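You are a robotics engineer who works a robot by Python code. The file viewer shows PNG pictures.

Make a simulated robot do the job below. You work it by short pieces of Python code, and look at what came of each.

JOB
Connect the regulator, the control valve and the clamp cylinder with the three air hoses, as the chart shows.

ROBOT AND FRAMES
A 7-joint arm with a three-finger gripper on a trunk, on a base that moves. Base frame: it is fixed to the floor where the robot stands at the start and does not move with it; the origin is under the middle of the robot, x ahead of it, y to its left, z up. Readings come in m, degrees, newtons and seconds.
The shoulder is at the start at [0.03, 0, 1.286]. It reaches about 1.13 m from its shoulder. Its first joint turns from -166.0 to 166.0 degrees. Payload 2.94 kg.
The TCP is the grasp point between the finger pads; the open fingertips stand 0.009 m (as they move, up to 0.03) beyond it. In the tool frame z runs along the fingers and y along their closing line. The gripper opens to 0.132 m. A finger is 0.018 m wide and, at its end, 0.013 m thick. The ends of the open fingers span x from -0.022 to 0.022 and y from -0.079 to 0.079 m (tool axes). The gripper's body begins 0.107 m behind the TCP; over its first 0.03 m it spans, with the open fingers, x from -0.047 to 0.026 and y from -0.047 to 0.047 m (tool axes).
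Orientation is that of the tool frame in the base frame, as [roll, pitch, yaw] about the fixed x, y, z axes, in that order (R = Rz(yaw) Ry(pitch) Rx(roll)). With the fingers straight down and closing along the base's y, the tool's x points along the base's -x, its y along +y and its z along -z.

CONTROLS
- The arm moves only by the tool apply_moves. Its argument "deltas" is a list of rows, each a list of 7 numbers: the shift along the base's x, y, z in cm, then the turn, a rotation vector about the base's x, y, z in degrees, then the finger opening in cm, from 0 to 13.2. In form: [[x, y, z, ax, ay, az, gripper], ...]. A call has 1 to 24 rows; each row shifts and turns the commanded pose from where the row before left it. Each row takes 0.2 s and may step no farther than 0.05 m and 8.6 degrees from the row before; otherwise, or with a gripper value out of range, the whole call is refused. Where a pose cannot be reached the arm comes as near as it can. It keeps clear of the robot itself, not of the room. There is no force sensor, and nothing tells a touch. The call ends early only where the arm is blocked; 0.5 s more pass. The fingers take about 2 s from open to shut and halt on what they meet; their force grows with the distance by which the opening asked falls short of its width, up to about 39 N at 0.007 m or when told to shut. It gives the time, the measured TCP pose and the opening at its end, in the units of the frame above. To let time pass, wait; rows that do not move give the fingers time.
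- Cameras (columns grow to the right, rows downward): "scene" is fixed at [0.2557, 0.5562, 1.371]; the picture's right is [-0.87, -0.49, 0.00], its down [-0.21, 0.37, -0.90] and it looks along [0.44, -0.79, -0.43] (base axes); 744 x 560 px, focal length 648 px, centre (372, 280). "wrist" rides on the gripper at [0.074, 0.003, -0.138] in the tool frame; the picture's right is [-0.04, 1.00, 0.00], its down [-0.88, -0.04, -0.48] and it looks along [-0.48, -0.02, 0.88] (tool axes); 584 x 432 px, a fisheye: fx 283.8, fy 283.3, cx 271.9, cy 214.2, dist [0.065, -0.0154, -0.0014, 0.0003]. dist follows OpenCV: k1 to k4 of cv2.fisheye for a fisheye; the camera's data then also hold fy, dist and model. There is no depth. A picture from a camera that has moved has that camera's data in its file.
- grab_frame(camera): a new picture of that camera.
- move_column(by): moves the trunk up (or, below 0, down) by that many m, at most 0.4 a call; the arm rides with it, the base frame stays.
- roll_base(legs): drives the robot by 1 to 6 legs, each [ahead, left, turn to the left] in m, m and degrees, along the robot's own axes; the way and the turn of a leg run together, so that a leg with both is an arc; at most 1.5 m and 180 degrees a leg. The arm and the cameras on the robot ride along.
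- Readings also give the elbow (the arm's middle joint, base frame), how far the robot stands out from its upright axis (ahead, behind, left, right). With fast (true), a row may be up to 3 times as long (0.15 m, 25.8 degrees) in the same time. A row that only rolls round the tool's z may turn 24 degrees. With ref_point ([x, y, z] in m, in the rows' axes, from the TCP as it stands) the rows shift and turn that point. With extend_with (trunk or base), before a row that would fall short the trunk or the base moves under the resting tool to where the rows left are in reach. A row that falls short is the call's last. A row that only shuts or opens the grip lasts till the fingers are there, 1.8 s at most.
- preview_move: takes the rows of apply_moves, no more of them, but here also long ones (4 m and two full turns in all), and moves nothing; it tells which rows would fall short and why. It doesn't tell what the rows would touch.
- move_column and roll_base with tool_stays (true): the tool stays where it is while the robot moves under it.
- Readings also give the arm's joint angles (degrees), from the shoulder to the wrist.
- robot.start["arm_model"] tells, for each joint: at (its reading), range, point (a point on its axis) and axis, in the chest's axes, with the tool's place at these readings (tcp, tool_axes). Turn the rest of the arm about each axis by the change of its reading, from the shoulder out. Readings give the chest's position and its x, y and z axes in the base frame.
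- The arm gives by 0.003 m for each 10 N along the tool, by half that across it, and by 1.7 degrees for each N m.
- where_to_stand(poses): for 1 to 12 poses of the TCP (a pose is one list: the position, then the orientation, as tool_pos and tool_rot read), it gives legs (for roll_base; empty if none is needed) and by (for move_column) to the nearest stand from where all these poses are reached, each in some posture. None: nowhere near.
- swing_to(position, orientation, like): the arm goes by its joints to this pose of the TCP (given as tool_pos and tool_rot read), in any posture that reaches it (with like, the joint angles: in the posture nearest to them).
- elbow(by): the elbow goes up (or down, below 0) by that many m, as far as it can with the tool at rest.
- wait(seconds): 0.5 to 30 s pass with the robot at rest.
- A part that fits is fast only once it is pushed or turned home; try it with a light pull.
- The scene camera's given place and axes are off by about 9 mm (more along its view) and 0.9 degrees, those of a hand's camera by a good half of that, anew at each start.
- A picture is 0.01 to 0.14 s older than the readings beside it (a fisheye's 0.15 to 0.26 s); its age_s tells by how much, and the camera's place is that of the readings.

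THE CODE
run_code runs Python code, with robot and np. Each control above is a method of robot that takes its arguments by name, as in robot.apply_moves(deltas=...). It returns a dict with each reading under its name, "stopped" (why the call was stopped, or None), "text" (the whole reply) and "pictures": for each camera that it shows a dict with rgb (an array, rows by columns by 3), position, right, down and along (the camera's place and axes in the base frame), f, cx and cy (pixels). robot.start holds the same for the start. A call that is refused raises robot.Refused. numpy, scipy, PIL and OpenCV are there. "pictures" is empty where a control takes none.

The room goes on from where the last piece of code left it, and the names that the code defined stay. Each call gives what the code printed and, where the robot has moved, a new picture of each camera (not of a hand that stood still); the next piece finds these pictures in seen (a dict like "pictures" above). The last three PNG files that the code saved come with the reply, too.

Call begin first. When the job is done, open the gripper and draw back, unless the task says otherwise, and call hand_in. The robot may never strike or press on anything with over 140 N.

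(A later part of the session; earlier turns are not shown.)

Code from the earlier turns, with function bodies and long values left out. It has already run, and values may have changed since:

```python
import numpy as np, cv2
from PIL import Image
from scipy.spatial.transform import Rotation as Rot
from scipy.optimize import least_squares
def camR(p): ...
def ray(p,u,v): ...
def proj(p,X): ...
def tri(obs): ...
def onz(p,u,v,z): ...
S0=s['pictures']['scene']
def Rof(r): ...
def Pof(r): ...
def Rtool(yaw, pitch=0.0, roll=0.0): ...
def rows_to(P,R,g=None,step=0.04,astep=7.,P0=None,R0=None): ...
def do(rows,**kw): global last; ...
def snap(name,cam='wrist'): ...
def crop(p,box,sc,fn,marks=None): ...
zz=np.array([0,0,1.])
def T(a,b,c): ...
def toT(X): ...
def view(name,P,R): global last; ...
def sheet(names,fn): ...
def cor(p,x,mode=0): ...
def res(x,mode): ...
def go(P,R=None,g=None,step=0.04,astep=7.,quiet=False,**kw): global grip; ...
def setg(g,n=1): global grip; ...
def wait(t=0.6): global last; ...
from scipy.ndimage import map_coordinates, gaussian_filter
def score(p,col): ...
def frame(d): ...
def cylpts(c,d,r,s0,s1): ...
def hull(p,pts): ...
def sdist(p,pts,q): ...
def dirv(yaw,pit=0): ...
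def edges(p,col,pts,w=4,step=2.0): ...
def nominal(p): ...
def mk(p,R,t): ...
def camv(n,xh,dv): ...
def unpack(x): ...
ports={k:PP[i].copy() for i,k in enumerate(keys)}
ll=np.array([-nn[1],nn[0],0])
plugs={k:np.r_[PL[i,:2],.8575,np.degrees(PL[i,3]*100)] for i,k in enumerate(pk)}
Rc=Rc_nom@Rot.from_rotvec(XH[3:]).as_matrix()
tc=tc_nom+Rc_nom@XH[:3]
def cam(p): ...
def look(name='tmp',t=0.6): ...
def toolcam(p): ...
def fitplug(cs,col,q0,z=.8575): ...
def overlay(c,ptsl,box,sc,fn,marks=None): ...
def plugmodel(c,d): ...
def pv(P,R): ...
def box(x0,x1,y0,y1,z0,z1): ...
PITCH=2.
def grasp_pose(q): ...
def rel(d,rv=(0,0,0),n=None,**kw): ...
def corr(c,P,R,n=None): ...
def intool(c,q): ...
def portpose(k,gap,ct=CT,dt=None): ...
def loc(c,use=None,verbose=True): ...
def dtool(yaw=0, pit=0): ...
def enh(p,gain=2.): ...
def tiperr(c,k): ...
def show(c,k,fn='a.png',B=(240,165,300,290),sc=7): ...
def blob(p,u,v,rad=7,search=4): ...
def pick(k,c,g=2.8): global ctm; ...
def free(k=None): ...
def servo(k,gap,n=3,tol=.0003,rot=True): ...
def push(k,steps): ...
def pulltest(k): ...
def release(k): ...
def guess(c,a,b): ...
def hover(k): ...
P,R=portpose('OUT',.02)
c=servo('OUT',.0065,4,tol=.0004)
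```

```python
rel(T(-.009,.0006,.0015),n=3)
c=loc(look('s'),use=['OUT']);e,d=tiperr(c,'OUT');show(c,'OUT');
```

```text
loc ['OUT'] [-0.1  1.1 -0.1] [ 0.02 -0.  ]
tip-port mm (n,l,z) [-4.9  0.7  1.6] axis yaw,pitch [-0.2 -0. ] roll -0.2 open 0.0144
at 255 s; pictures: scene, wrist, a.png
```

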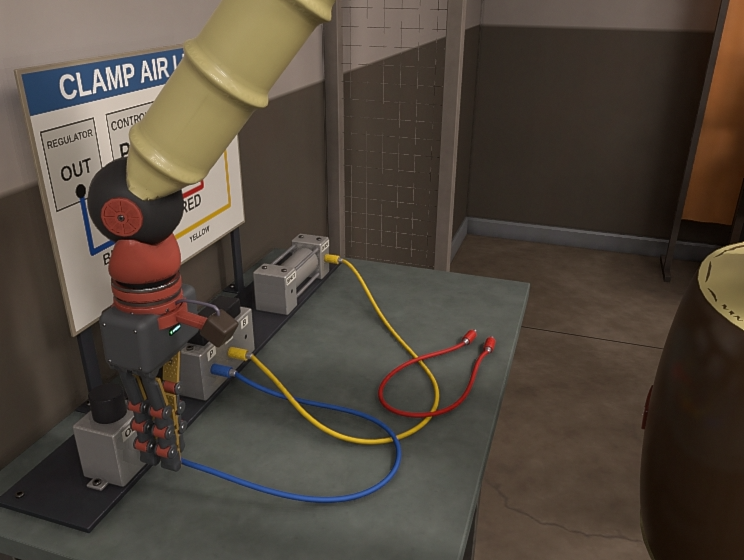

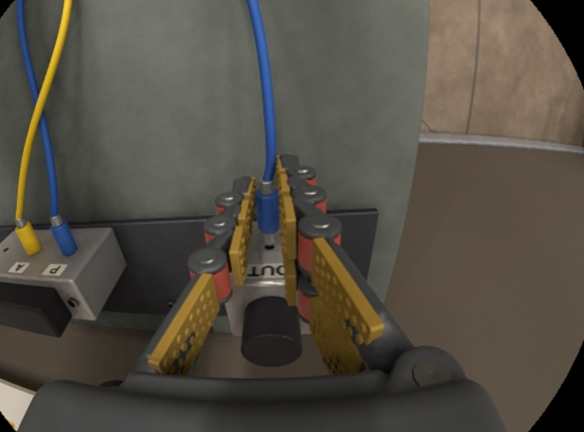

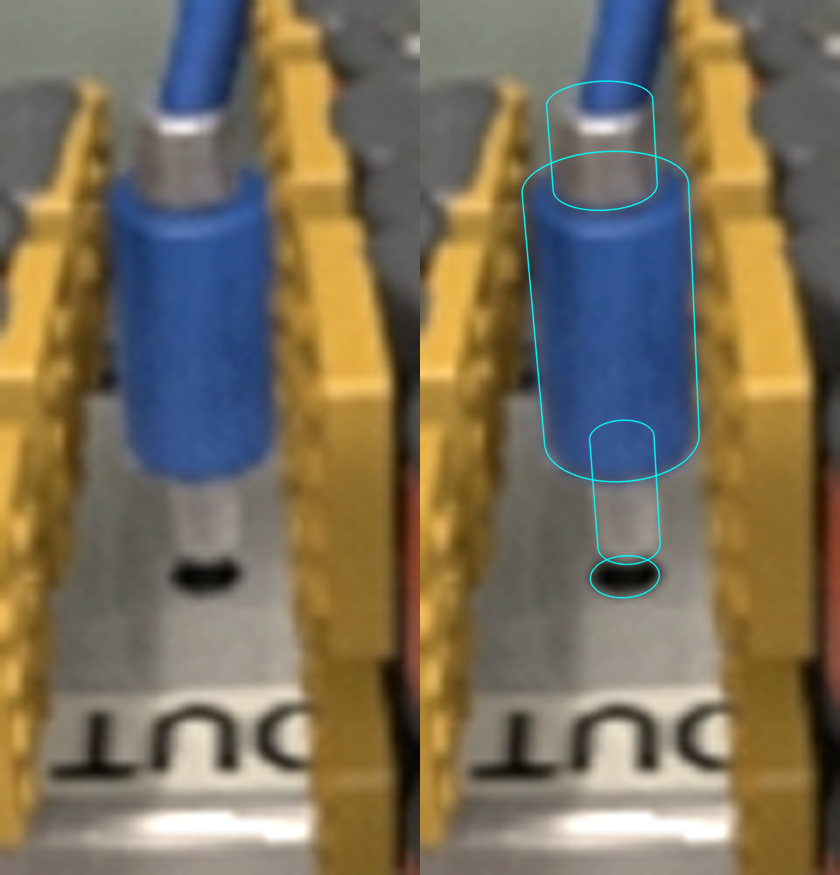

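```python
def rim(c,k):
    g=c['rgb'].astype(float).mean(2);sh=np.zeros(2);u0=proj(c,ports[k])
    a=np.radians(np.linspace(10,170,17))
    ring=proj(c,ports[k]+.0034*(np.outer(np.cos(a),ll)+np.outer(np.sin(a),zz)))
    tg=np.gradient(ring,axis=0);N=np.c_[tg[:,1],-tg[:,0]];N/=np.linalg.norm(N,axis=1)[:,None]
    N*=np.sign(((ring-u0)*N).sum(1))[:,None];ts=np.arange(-3,3.01,.25)
    for it in range(3):
        A=[];b=[]
        for q,n in zip(ring+sh,N):
            Pq=q+np.outer(ts,n);pr=map_coordinates(g,[Pq[:,1],Pq[:,0]],order=1);gr=np.gradient(gaussian_filter(pr,1.5));j=gr.argmax()
            if j<2 or j>len(ts)-3 or pr[:j].min()>.6*pr[j:].max(): continue
            kk=slice(max(j-4,0),j+5);w=np.clip(gr[kk]-.5*gr[j],0,None);A.append(n);b.append((ts[kk]*w).sum()/w.sum())
        if len(b)<10: return None
        sh+=np.linalg.lstsq(np.array(A),np.array(b),rcond=None)[0]
    return u0+sh
def loc2(c,k):
    ob=[]
    for j in free(k):
        uv=proj(c,ports[j]);b=blob(c,*uv,rad=7,search=4)
        if b is not None and np.linalg.norm(b[:2]-uv)<3: ob.append((j,b[:2]))
    r=rim(c,k)
    if r is not None: ob.append((k,r))
    def cc(x): return mk(c,camR(c)@Rot.from_rotvec(x[3:]).as_matrix(),c['position']+x[:3])
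    ff=least_squares(lambda x:np.concatenate([(proj(cc(x),ports[j])-uv)/.15 for j,uv in ob]+[x[:3]/.0007,x[3:]/np.radians(.07)]),np.zeros(6),x_scale=.001)
    q=cc(ff.x);q['Rt']=camR(q)@Rc.T;q['Pt']=q['position']-q['Rt']@tc
    print([j for j,_ in ob],end=' ')
    return q
def creep(k,n=7):
    ims=[]
    for i in range(n):
        c=loc2(look('s'),k);e,d=tiperr(c,k);ims.append(show(c,k,None))
        if e[0]>.0012: break
        lat=np.hypot(e[1],e[2])
        if e[0]>-.0006 and i>0 and e[0]-e0<.0005: print('on rim?');break
        e0=e[0]
        if e[0]<-.0035: fw=min(-e[0]-.0025,.004) if e[0]<-.006 else .002
        elif lat>.0008: fw=0.0003
        else: fw=-e[0]+.0025
        rel(T(fw,-e[1]*.6,-e[2]*.6),n=3)
    Image.fromarray(np.hstack([i[:,:420] for i in ims[-3:-1]]+[ims[-1]])).save('a.png')
print(rim(c,'OUT'),proj(c,ports['OUT']))
creep('OUT')
```

```text
[268.8637 246.2493] [268.758  246.8503]
['OUT'] tip-port mm (n,l,z) [-4.7  0.6  1.6] axis yaw,pitch [-0.2 -0. ] roll -0.2 open 0.0144
['OUT'] tip-port mm (n,l,z) [-2.9  0.4  1.2] axis yaw,pitch [-0.2  0. ] roll -0.2 open 0.0144
['OUT'] tip-port mm (n,l,z) [-2.5  0.3 -0.3] axis yaw,pitch [-0.2 -0. ] roll -0.2 open 0.0144
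[] tip-port mm (n,l,z) [ 1.9 -0.3  1. ] axis yaw,pitch [-0.2  0.1] roll -0.2 open 0.0144
at 260 s; pictures: scene, wrist, a.png
```

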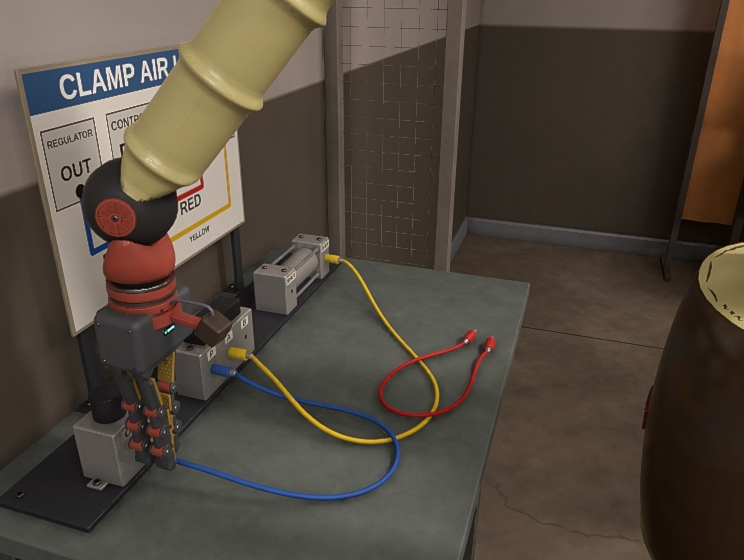

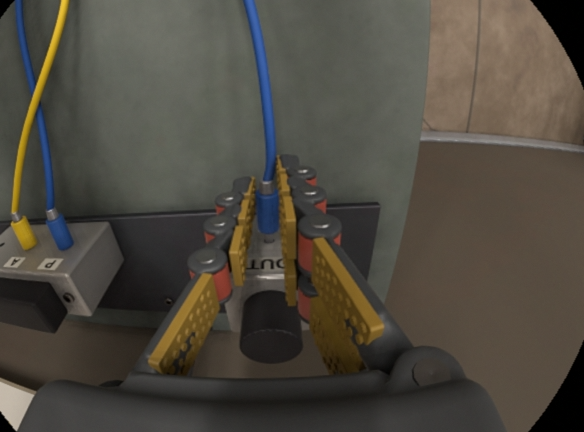

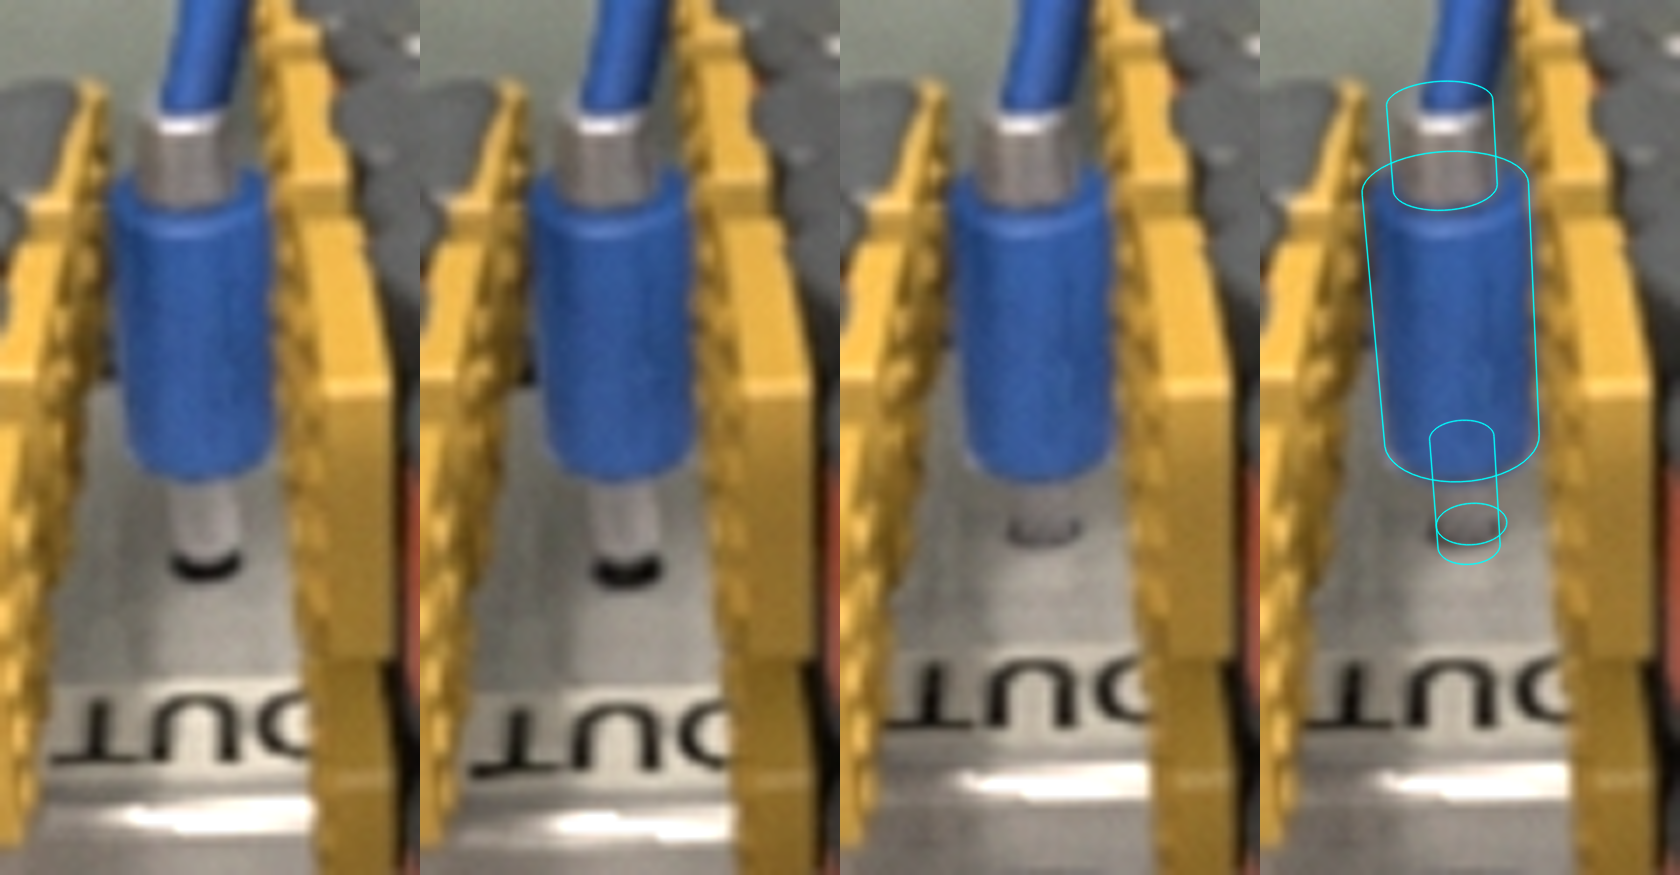

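```python
push('OUT',[.003,.003,.002,.002,.002,.002,.002])
```

```text
step 0.003 tip-port mm (n,l,z) [5.4 0.  0.1] axis yaw,pitch [ 0.  -0.1] roll -0.1 open 0.0144
step 0.003 tip-port mm (n,l,z) [ 6.5 -0.7  0.6] axis yaw,pitch [-0.1 -0.3] roll -0.0 open 0.0144
step 0.002 tip-port mm (n,l,z) [7.5 0.1 0.3] axis yaw,pitch [ 0.2 -0.2] roll 0.0 open 0.0144
step 0.002 tip-port mm (n,l,z) [7.9 1.1 0.5] axis yaw,pitch [ 0.2 -0.2] roll 0.1 open 0.0144
step 0.002 tip-port mm (n,l,z) [11.3  0.1  0.6] axis yaw,pitch [ 0.2 -0.3] roll 0.0 open 0.0144
step 0.002 tip-port mm (n,l,z) [12.3  0.8  0.3] axis yaw,pitch [ 0.1 -0.3] roll 0.1 open 0.0144
step 0.002 tip-port mm (n,l,z) [12.7  0.5 -0.2] axis yaw,pitch [ 0.2 -0.6] roll -0.1 open 0.0144
at 270 s; pictures: scene, wrist, a.png
```

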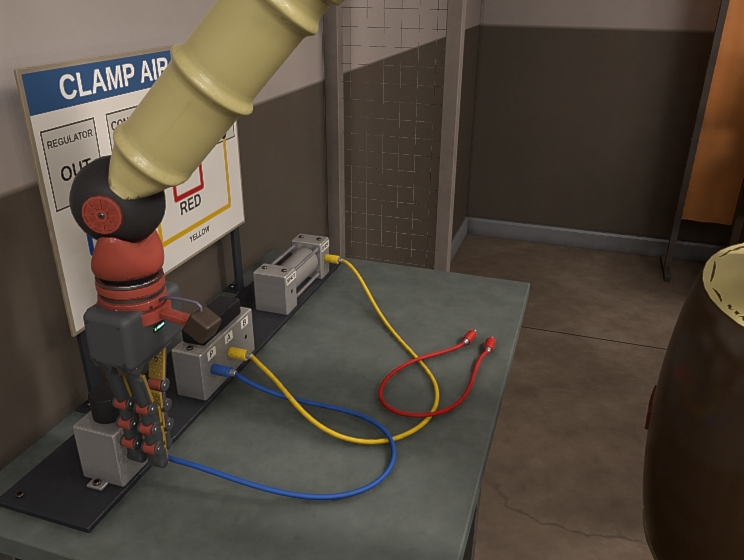

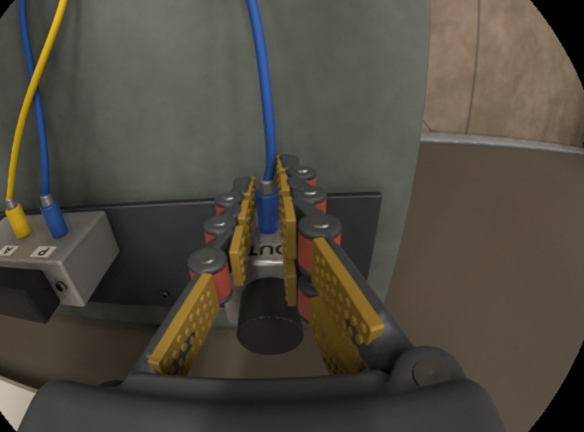

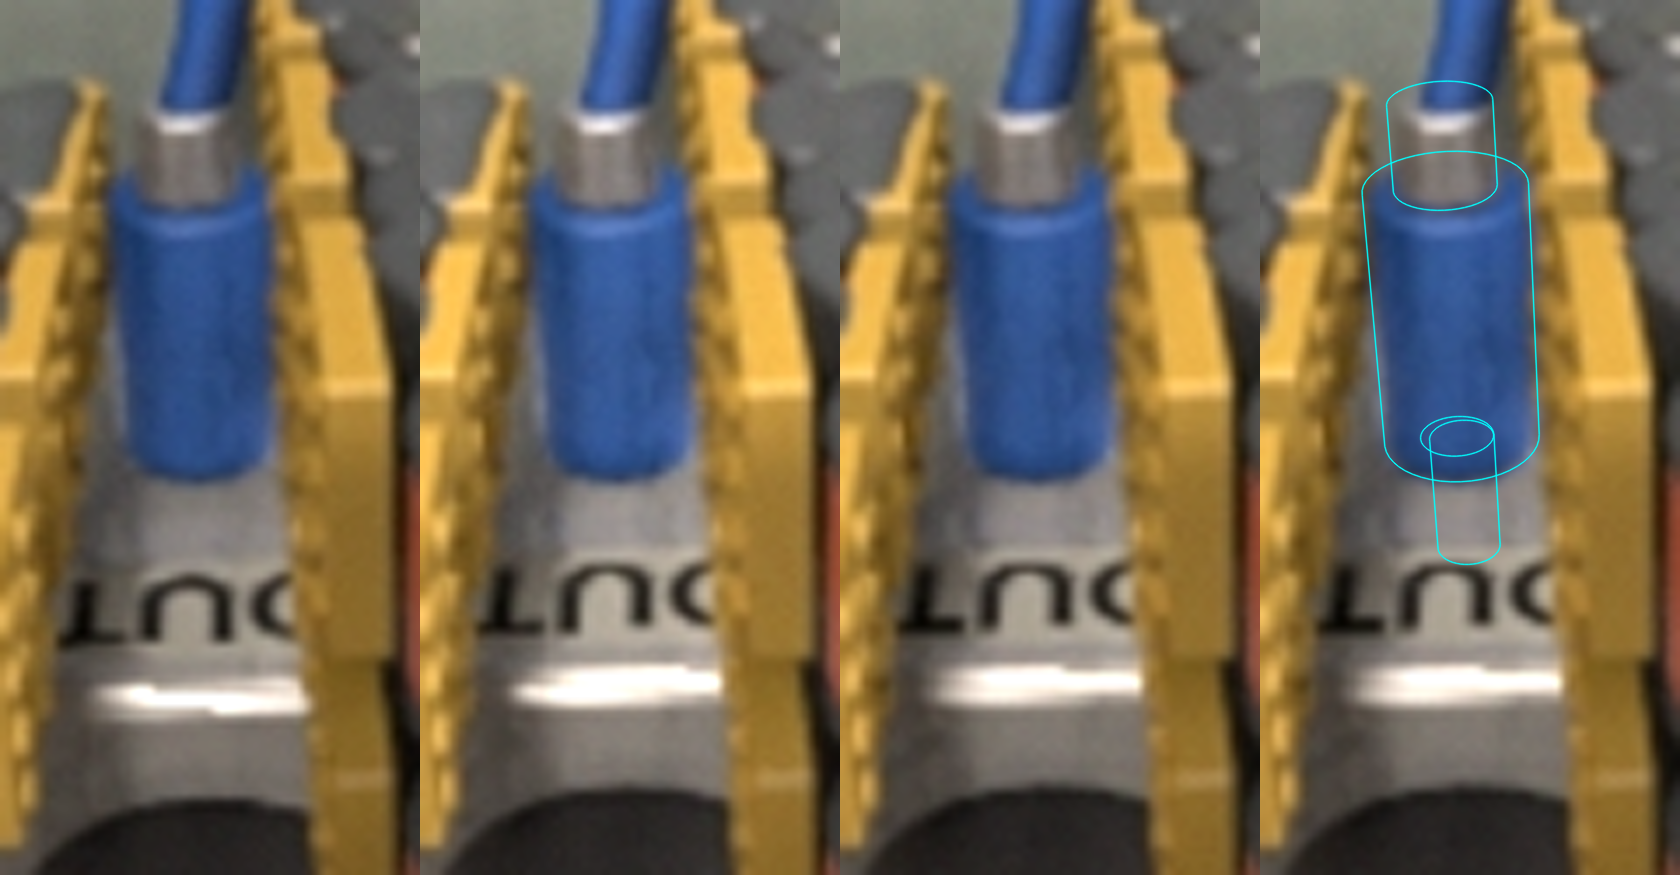

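```python
pulltest('OUT');release('OUT')
go(T(.62,-.1,1.0),Rtool(0,PITCH))
go(T(.52,-.3,1.0),Rtool(-60,PITCH))
c=hover('r1');plugs['r2']=fitplug([c],'r',plugs['r2'])
```

```text
step -0.0055 tip-port mm (n,l,z) [13.   0.3  0.2] axis yaw,pitch [ 0.4 -0. ] roll 0.1 open 0.0144
step -0.0035 tip-port mm (n,l,z) [11.9  0.5  0.8] axis yaw,pitch [0.2 0.3] roll 0.2 open 0.0144
open 0.0261
at T [ 0.6185 -0.0989  0.9998] err mm [-1.5  1.1 -0.2] rot err [0.1 0.1 0. ] open 0.0261 t 278.6
at T [ 0.5215 -0.303   1.0018] err mm [ 1.5 -3.   1.8] rot err [-0.3 -0.3 -0.3] open 0.0261 t 281.6
every row is in reach
at T [ 0.489  -0.381   0.9291] err mm [-0.7 -0.8 -0.2] rot err [0.3 0.2 0.1] open 0.0277 t 283.3
plug [ 0.485  -0.3936  0.8575] -90.8 n 60 rms 0.36 mean 0.0
plug [ 0.4508 -0.3824  0.8575] -79.3 n 45 rms 0.6 mean 0.23
at 284 s; pictures: scene, wrist, a.png, b.png
```

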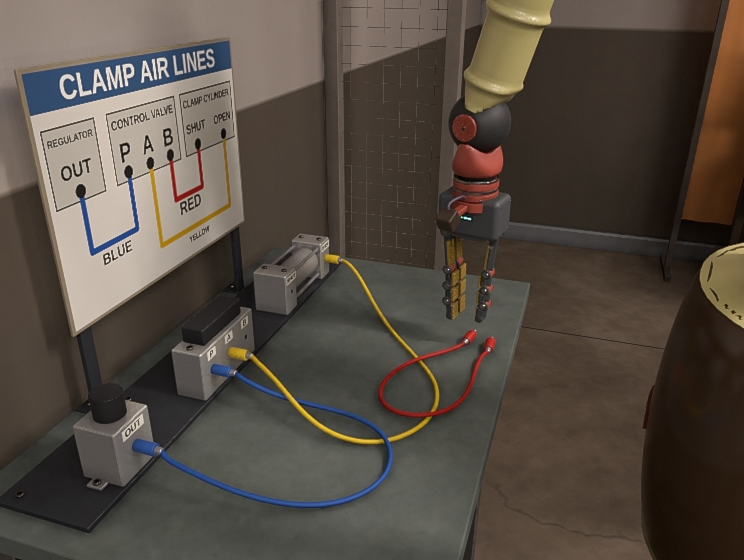

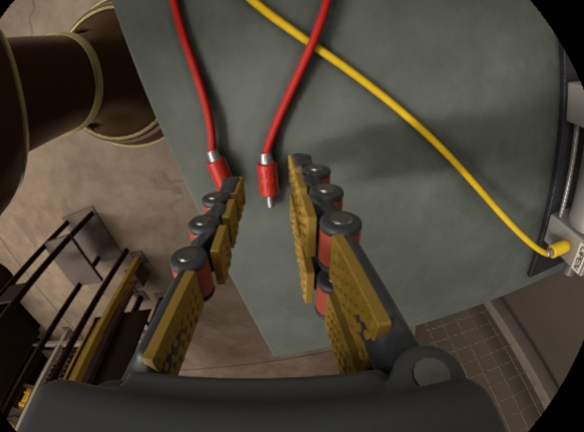

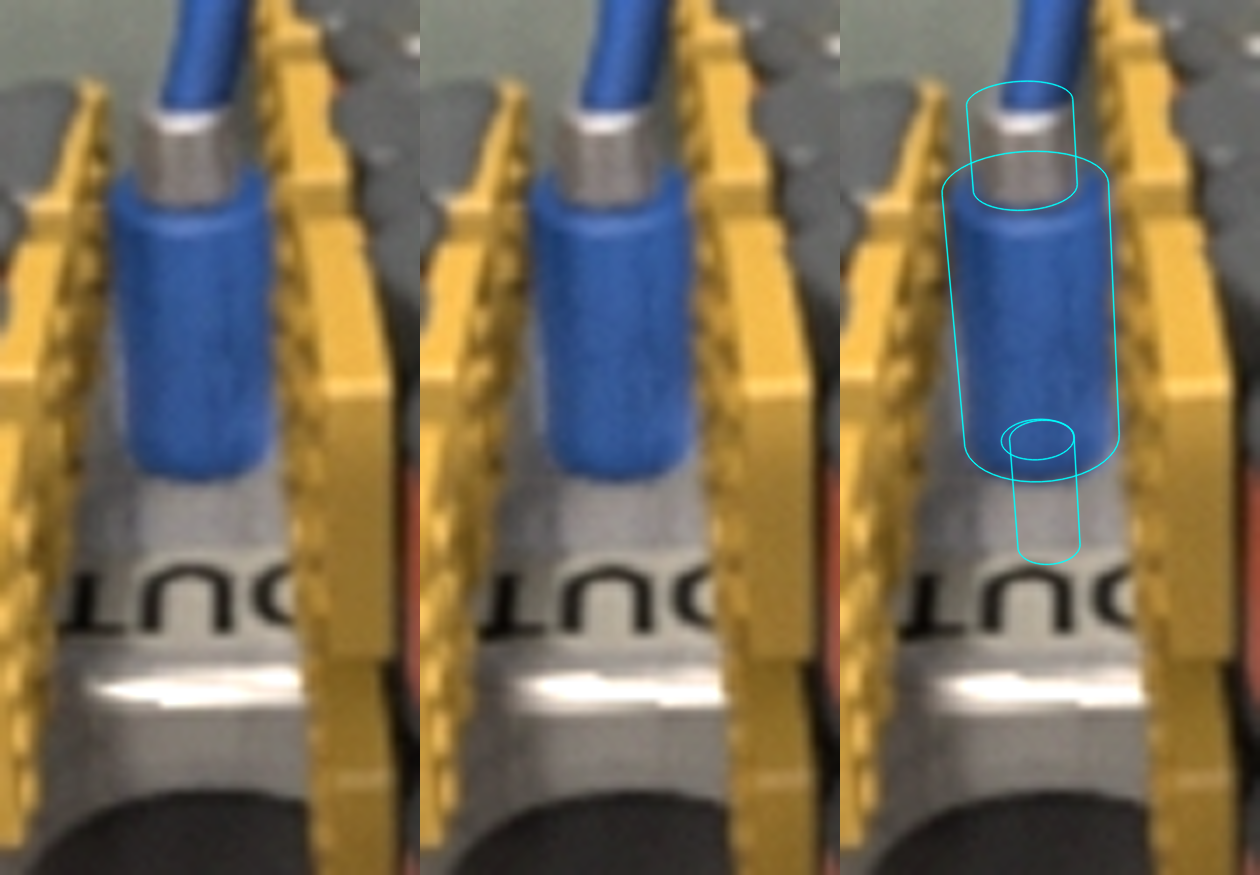

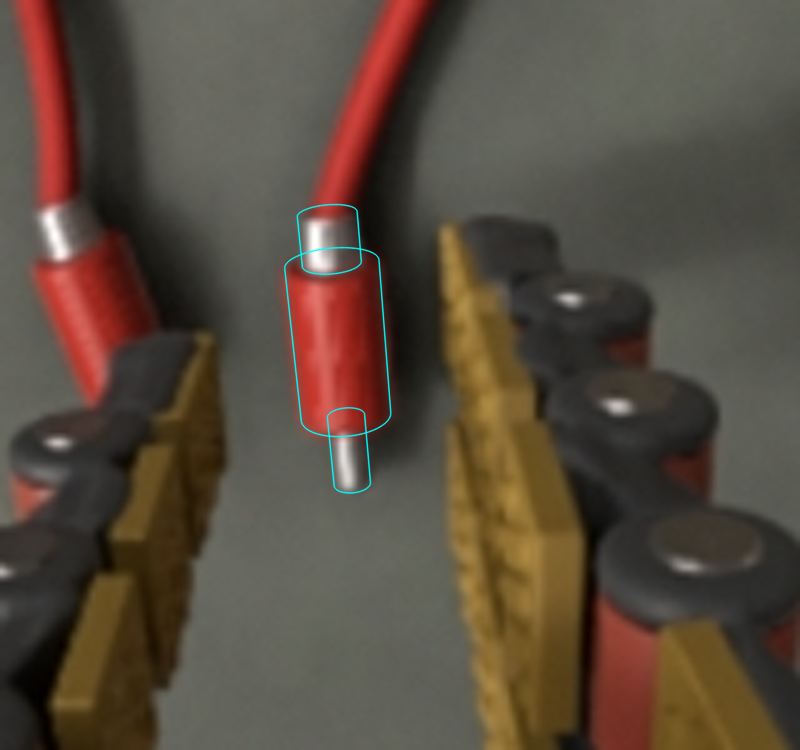

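```python
pick('r1',c,g=2.3)
```

```text
open 0.0226
plug [ 0.4849 -0.394   0.8575] -91.3 n 71 rms 0.72 mean -0.25
(array([-12.5339,   0.8616,  29.348 ]), np.float64(-0.4))
plug [ 0.4851 -0.3938  0.8575] -90.9 n 73 rms 0.3 mean 0.13
(array([-11.6693,  -0.4609,  22.6013]), np.float64(0.5))
open 0.0168
open 0.0146
z of plug in tool [np.float64(22.2), np.float64(21.5)]
at 291 s; pictures: scene, wrist, a.png
```

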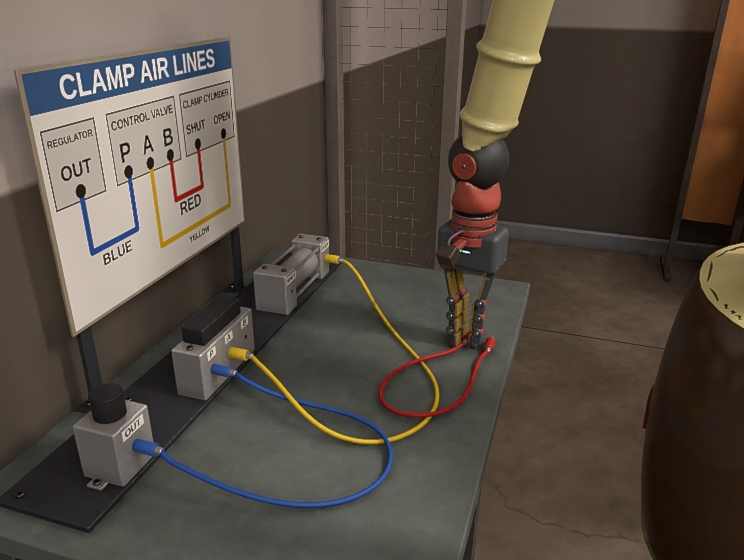

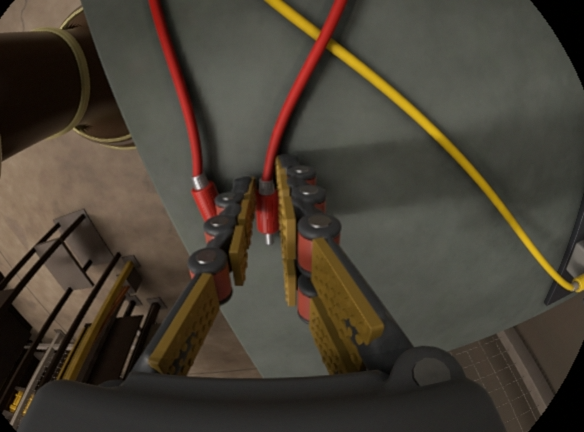

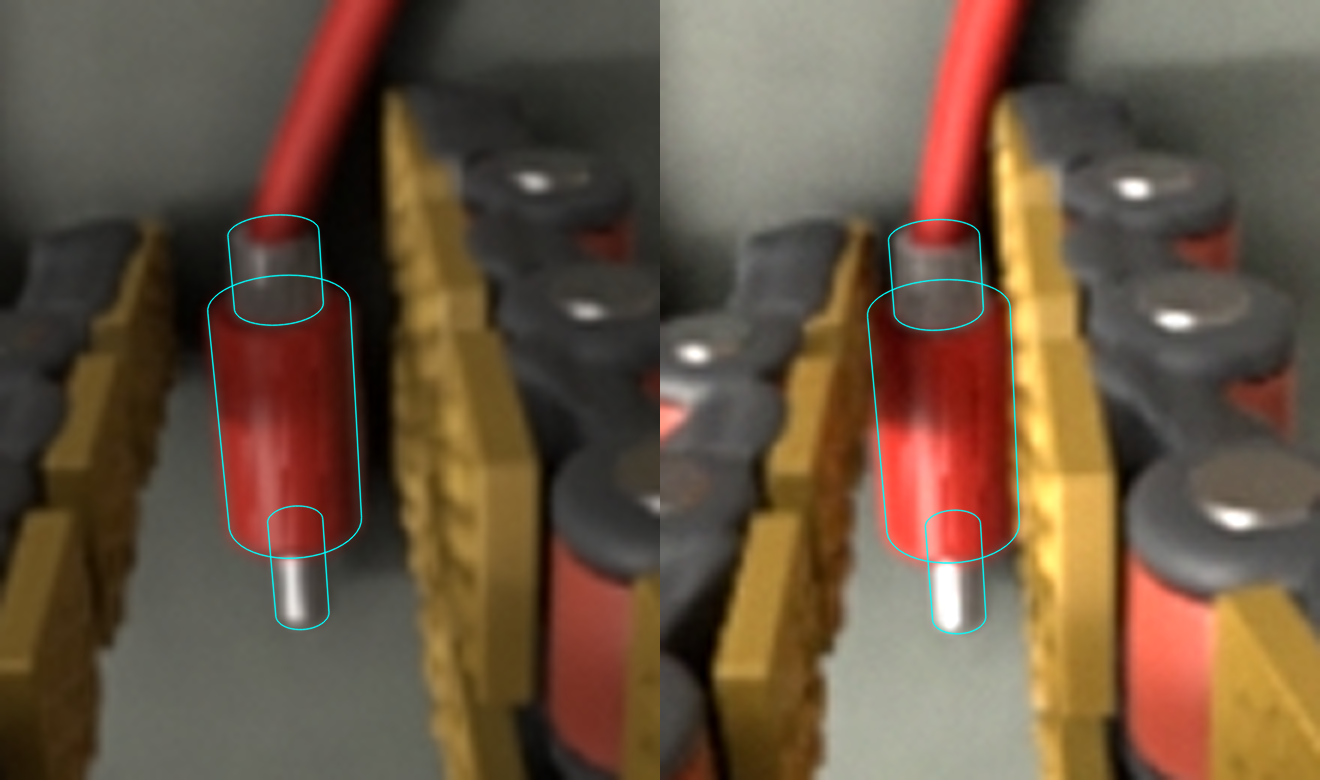

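```python
rel([0,0,.045],n=4)
go(T(0.60,-0.39,0.925),Rtool(-55,PITCH),step=.015,astep=5)
go(T(0.68,-0.33,0.925),Rtool(-25,PITCH),step=.015,astep=5)
```

```text
at T [ 0.602  -0.3908  0.9254] err mm [ 2.  -0.8  0.4] rot err [-0.2 -0.5 -0.1] open 0.0146 t 296.7
at T [ 0.6796 -0.3297  0.9246] err mm [-0.4  0.3 -0.4] rot err [0.3 0.2 0.2] open 0.0146 t 298.7
at 299 s; pictures: scene, wrist
```

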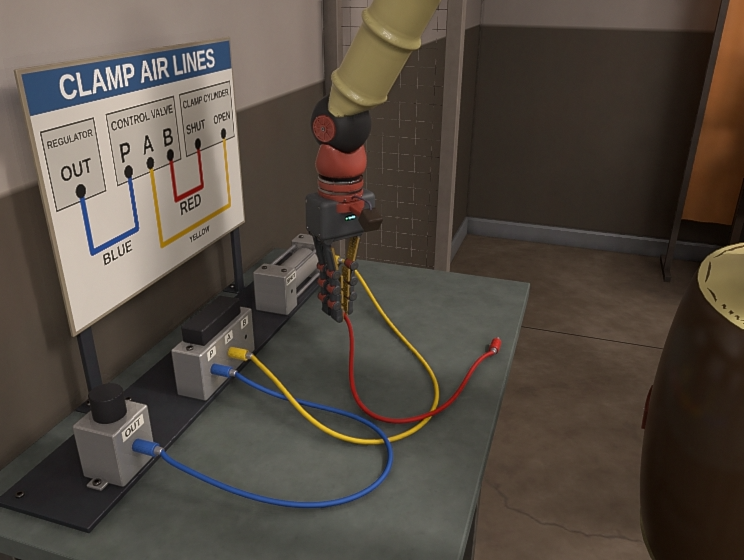

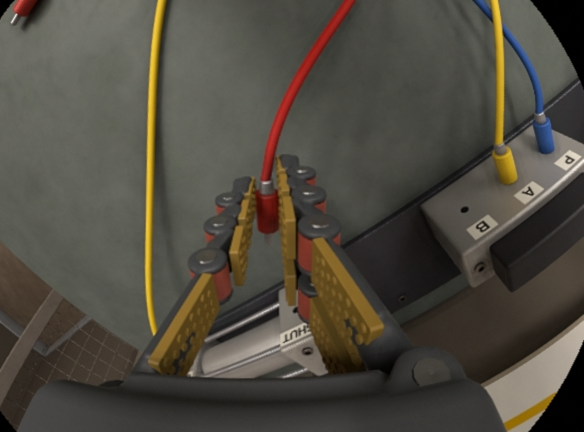

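```python
def redend():
    p=snap('sc','scene');sc=score(p,'r');m=(sc>60);m[:300]=0;m[:,:440]=0;m[:,560:]=0
    er=cv2.erode(m.astype(np.uint8),np.ones((6,6),np.uint8));ys,xs=np.nonzero(er)
    if len(xs): print('free end',toT(onz(p,xs.mean(),ys.mean(),.8575)))
    else: print('not found')
redend()
go(T(0.725,-0.31,0.922),Rtool(-10,PITCH),step=.012,astep=5);redend()
go(T(0.728,-0.27,0.92),Rtool(5,PITCH),step=.012,astep=5);redend()
```

```text
free end [ 0.4398 -0.3788  0.8575]
at T [ 0.7259 -0.3115  0.9221] err mm [ 0.9 -1.5  0.1] rot err [-0.3 -0.  -0.2] open 0.0146 t 300.2
free end [ 0.4404 -0.3801  0.8575]
at T [ 0.7275 -0.2695  0.918 ] err mm [-0.5  0.5 -2. ] rot err [-0.1 -0.1  0.2] open 0.0146 t 301.6
free end [ 0.4495 -0.3803  0.8575]
at 302 s; pictures: scene, wrist
```

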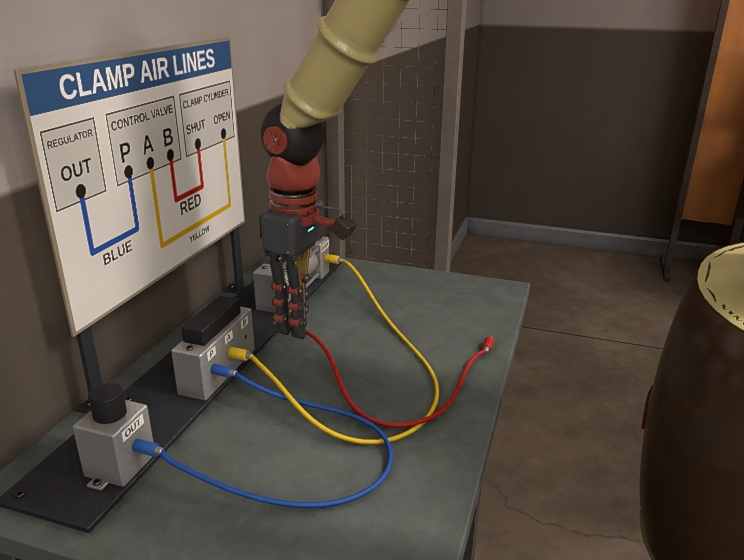

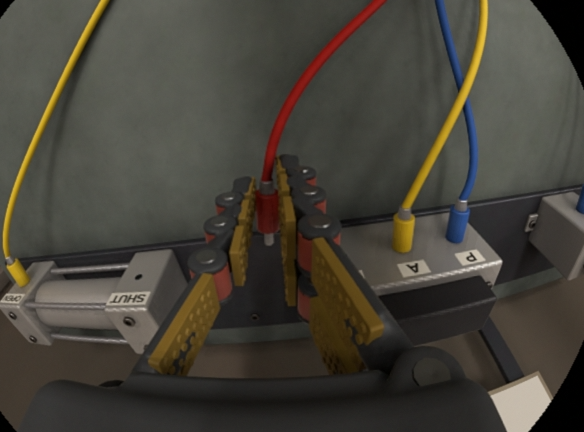

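```python
P,R=portpose('B',.018)
go(P,R,step=.012,astep=5);redend()
c=servo('B',.010,2,tol=.0005);show(c,'B','b.png')
creep('B',8)
```

```text
at T [ 0.7297 -0.2242  0.9157] err mm [-0.5  0.2 -0.8] rot err [0.  0.4 0.1] open 0.0146 t 303.7
free end [ 0.5013 -0.3807  0.8575]
loc ['B', 'SHUT'] [-0.  -0.2  0.7] [ 0.01  0.   -0.02  0.01]
tip-port mm (n,l,z) [-18.3  -0.3   0.5] axis yaw,pitch [ 0.1 -0.4] roll -0.0 open 0.0146
loc ['B', 'SHUT'] [ 0.1 -0.3  0.1] [-0.01 -0.02 -0.    0.03]
tip-port mm (n,l,z) [-10.5  -0.1   0.9] axis yaw,pitch [0. 0.] roll 0.1 open 0.0146
loc ['B', 'SHUT'] [ 0.6 -0.1 -0.1] [-0.01  0.    0.02  0.01]
tip-port mm (n,l,z) [-10.    0.6   0.2] axis yaw,pitch [0. 0.] roll 0.1 open 0.0146
['SHUT', 'B'] tip-port mm (n,l,z) [-9.8  0.8  0.4] axis yaw,pitch [-0.   0.1] roll 0.1 open 0.0146
['SHUT', 'B'] tip-port mm (n,l,z) [-5.6  0.7 -0.2] axis yaw,pitch [-0.   0.1] roll 0.1 open 0.0146
['SHUT', 'B'] tip-port mm (n,l,z) [-3.9  0.2  0.1] axis yaw,pitch [0.  0.1] roll 0.1 open 0.0146
['SHUT', 'B'] tip-port mm (n,l,z) [-2.4  0.  -0.8] axis yaw,pitch [0. 0.] roll 0.1 open 0.0146
['SHUT', 'B'] tip-port mm (n,l,z) [-1.6 -0.   0.4] axis yaw,pitch [0.1 0.1] roll 0.1 open 0.0146
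['SHUT', 'B'] tip-port mm (n,l,z) [2.1 0.5 0.2] axis yaw,pitch [ 0.4 -0.1] roll 0.2 open 0.0146
at 315 s; pictures: scene, wrist, b.png, a.png
```

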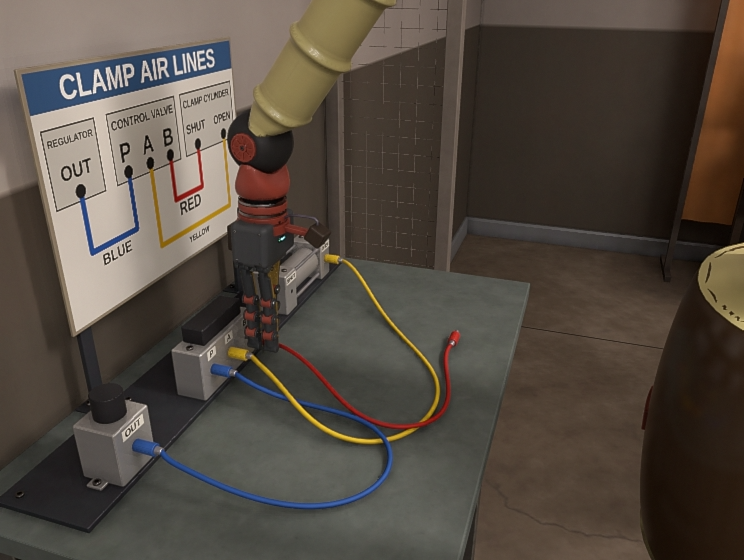

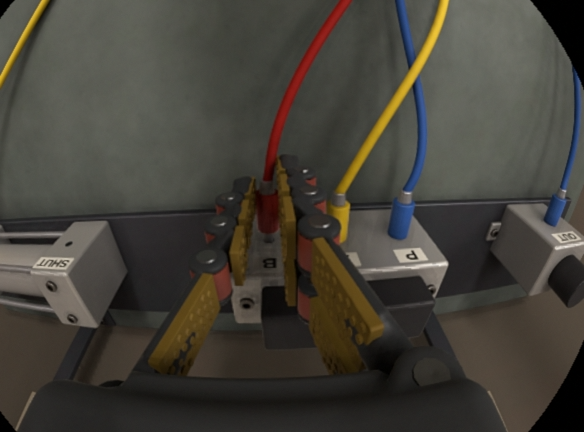

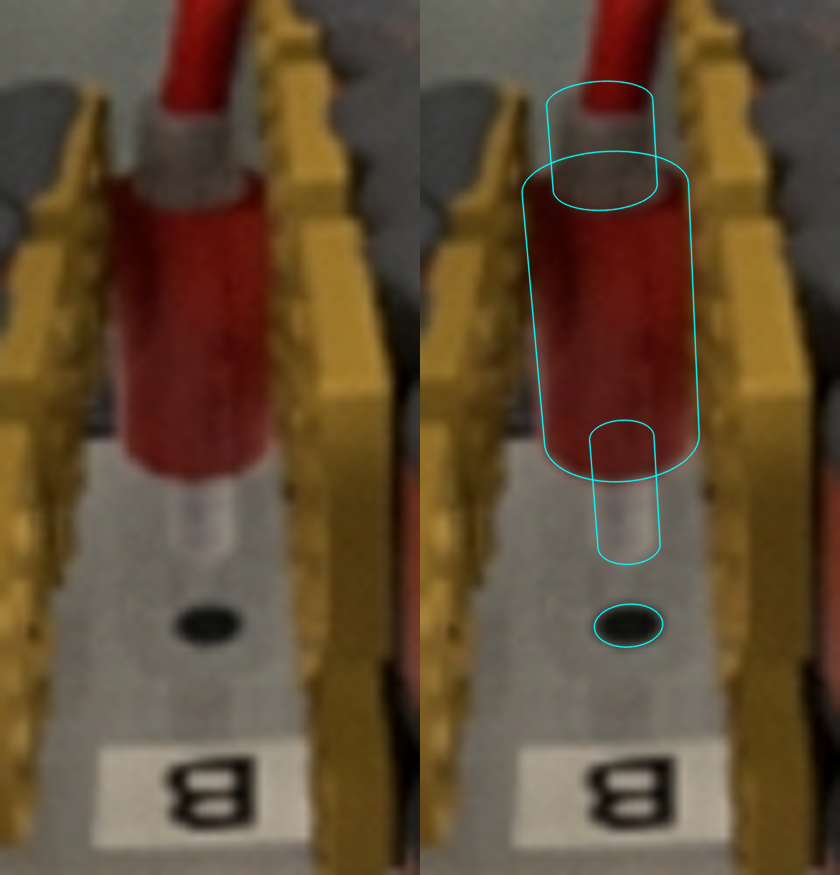

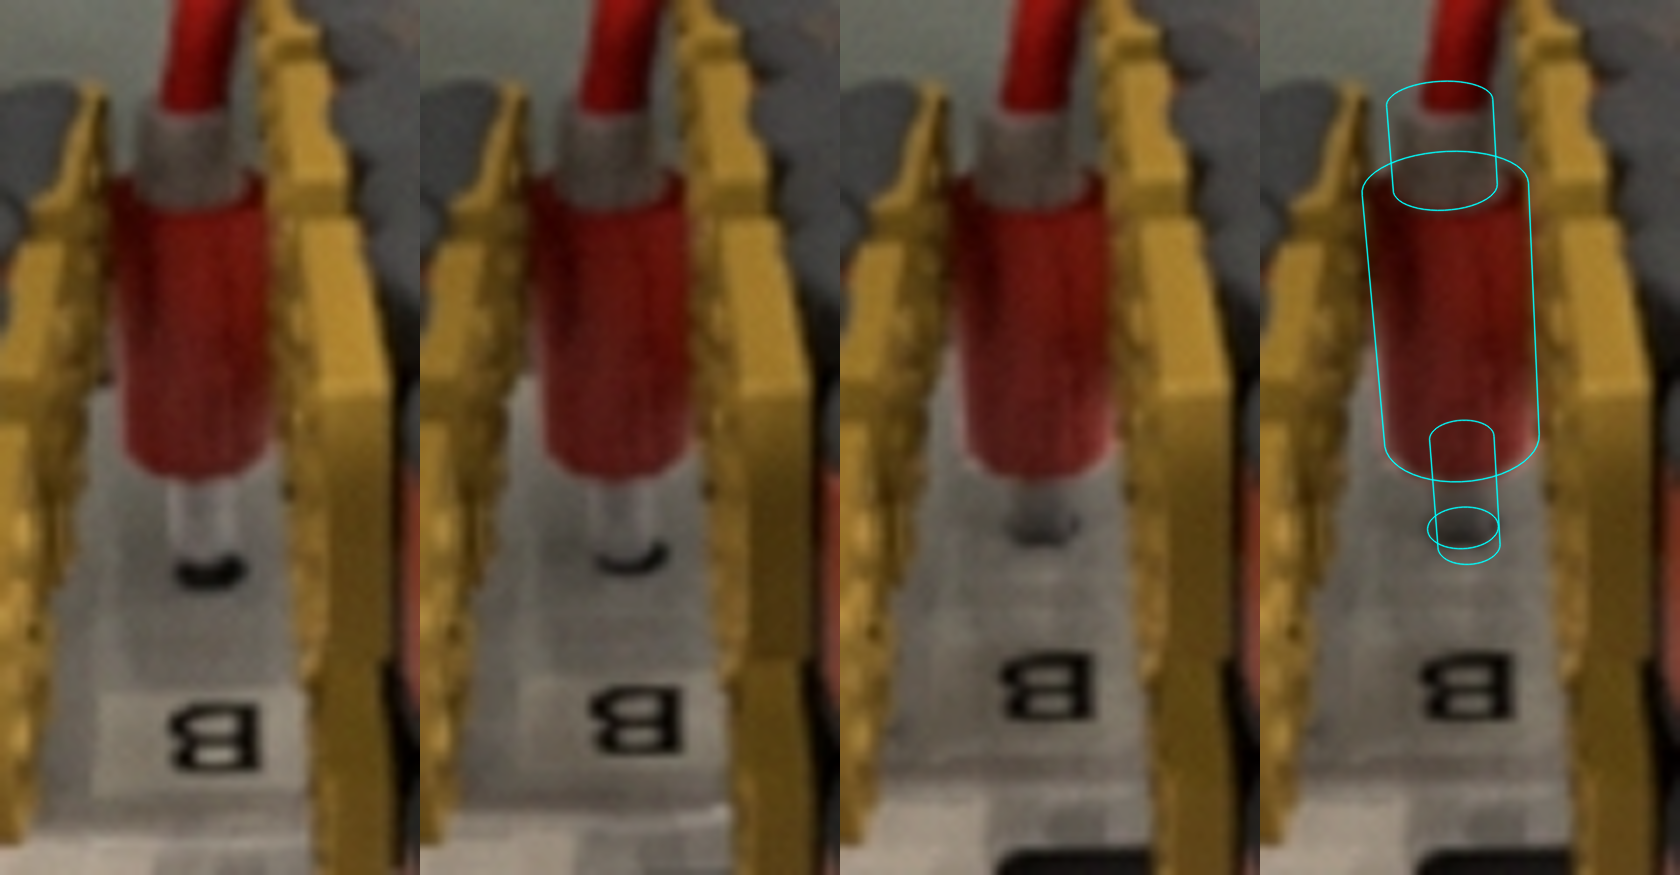

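```python
push('B',[.003,.003,.002,.002,.002,.002,.002])
```

```text
step 0.003 tip-port mm (n,l,z) [3.9 0.5 0.5] axis yaw,pitch [ 0.3 -0.2] roll 0.3 open 0.0146
step 0.003 tip-port mm (n,l,z) [6.6 0.3 0.3] axis yaw,pitch [ 0.2 -0.4] roll 0.3 open 0.0146
step 0.002 tip-port mm (n,l,z) [7.3 0.4 0.1] axis yaw,pitch [ 0.2 -0.4] roll 0.2 open 0.0146
step 0.002 tip-port mm (n,l,z) [ 8.4  0.1 -0.1] axis yaw,pitch [ 0.1 -0.4] roll 0.2 open 0.0146
step 0.002 tip-port mm (n,l,z) [11.9  0.4  0.2] axis yaw,pitch [ 0.2 -0.3] roll 0.2 open 0.0146
step 0.002 tip-port mm (n,l,z) [12.3  0.8  0.8] axis yaw,pitch [ 0.3 -0.5] roll 0.3 open 0.0146
step 0.002 tip-port mm (n,l,z) [12.6  0.4  0. ] axis yaw,pitch [ 0.3 -0.8] roll 0.2 open 0.0146
at 325 s; pictures: scene, wrist, a.png
```

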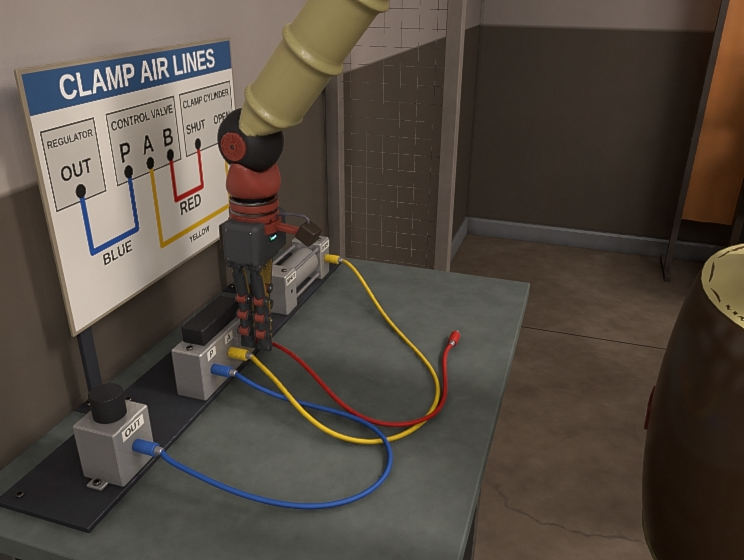

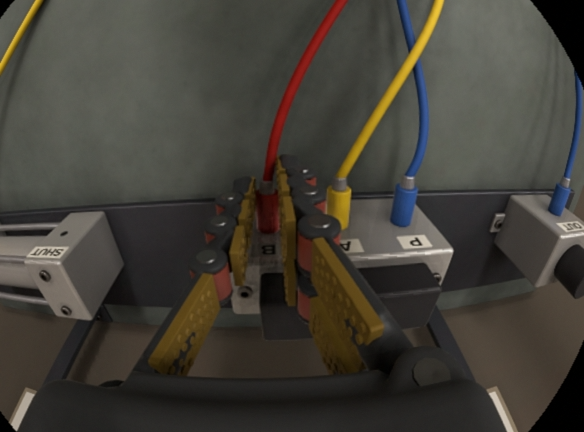

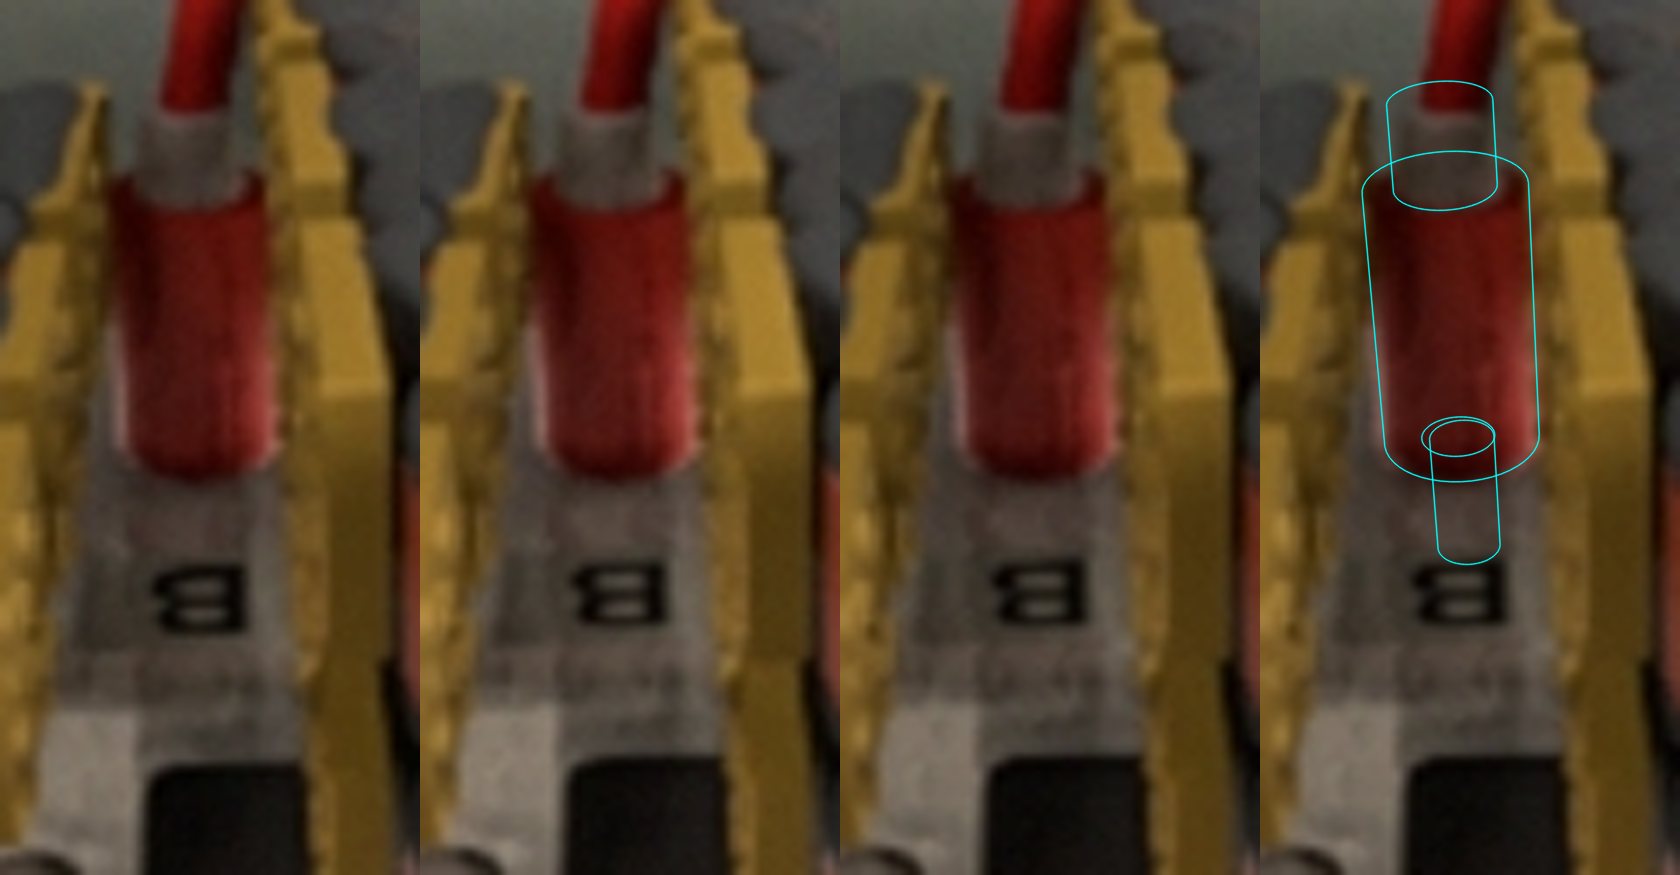

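```python
pulltest('B');release('B')
plugs['r2']=guess(S0,(452,343),(456,333));print(toT(plugs['r2'][:3]),plugs['r2'][3])
go(T(.60,-.32,0.98),Rtool(-40,PITCH))
q=plugs['r2'];P,R=grasp_pose(q);go(P+[0,0,.05],R,g=2.8)
c=look('h');overlay(c,plugmodel(q[:3],dirv(q[3])),(200,110,360,260),5,'c.png');
```

```text
step -0.0055 tip-port mm (n,l,z) [12.3  0.7  0.2] axis yaw,pitch [ 0.4 -0.2] roll 0.3 open 0.0146
step -0.0035 tip-port mm (n,l,z) [12.   0.8  0.4] axis yaw,pitch [0.5 0.1] roll 0.3 open 0.0146
open 0.0259
[ 0.5052 -0.3764  0.8575] -78.57044858931542
at T [ 0.6007 -0.3226  0.9818] err mm [ 0.7 -2.6  1.8] rot err [ 0.6 -0.2  0. ] open 0.0259 t 333.6
at T [ 0.5039 -0.3628  0.9259] err mm [-1.3  0.9 -3.4] rot err [-0.2  0.1  0.3] open 0.0283 t 335.3
at 336 s; pictures: scene, wrist, a.png, b.png, c.png
```

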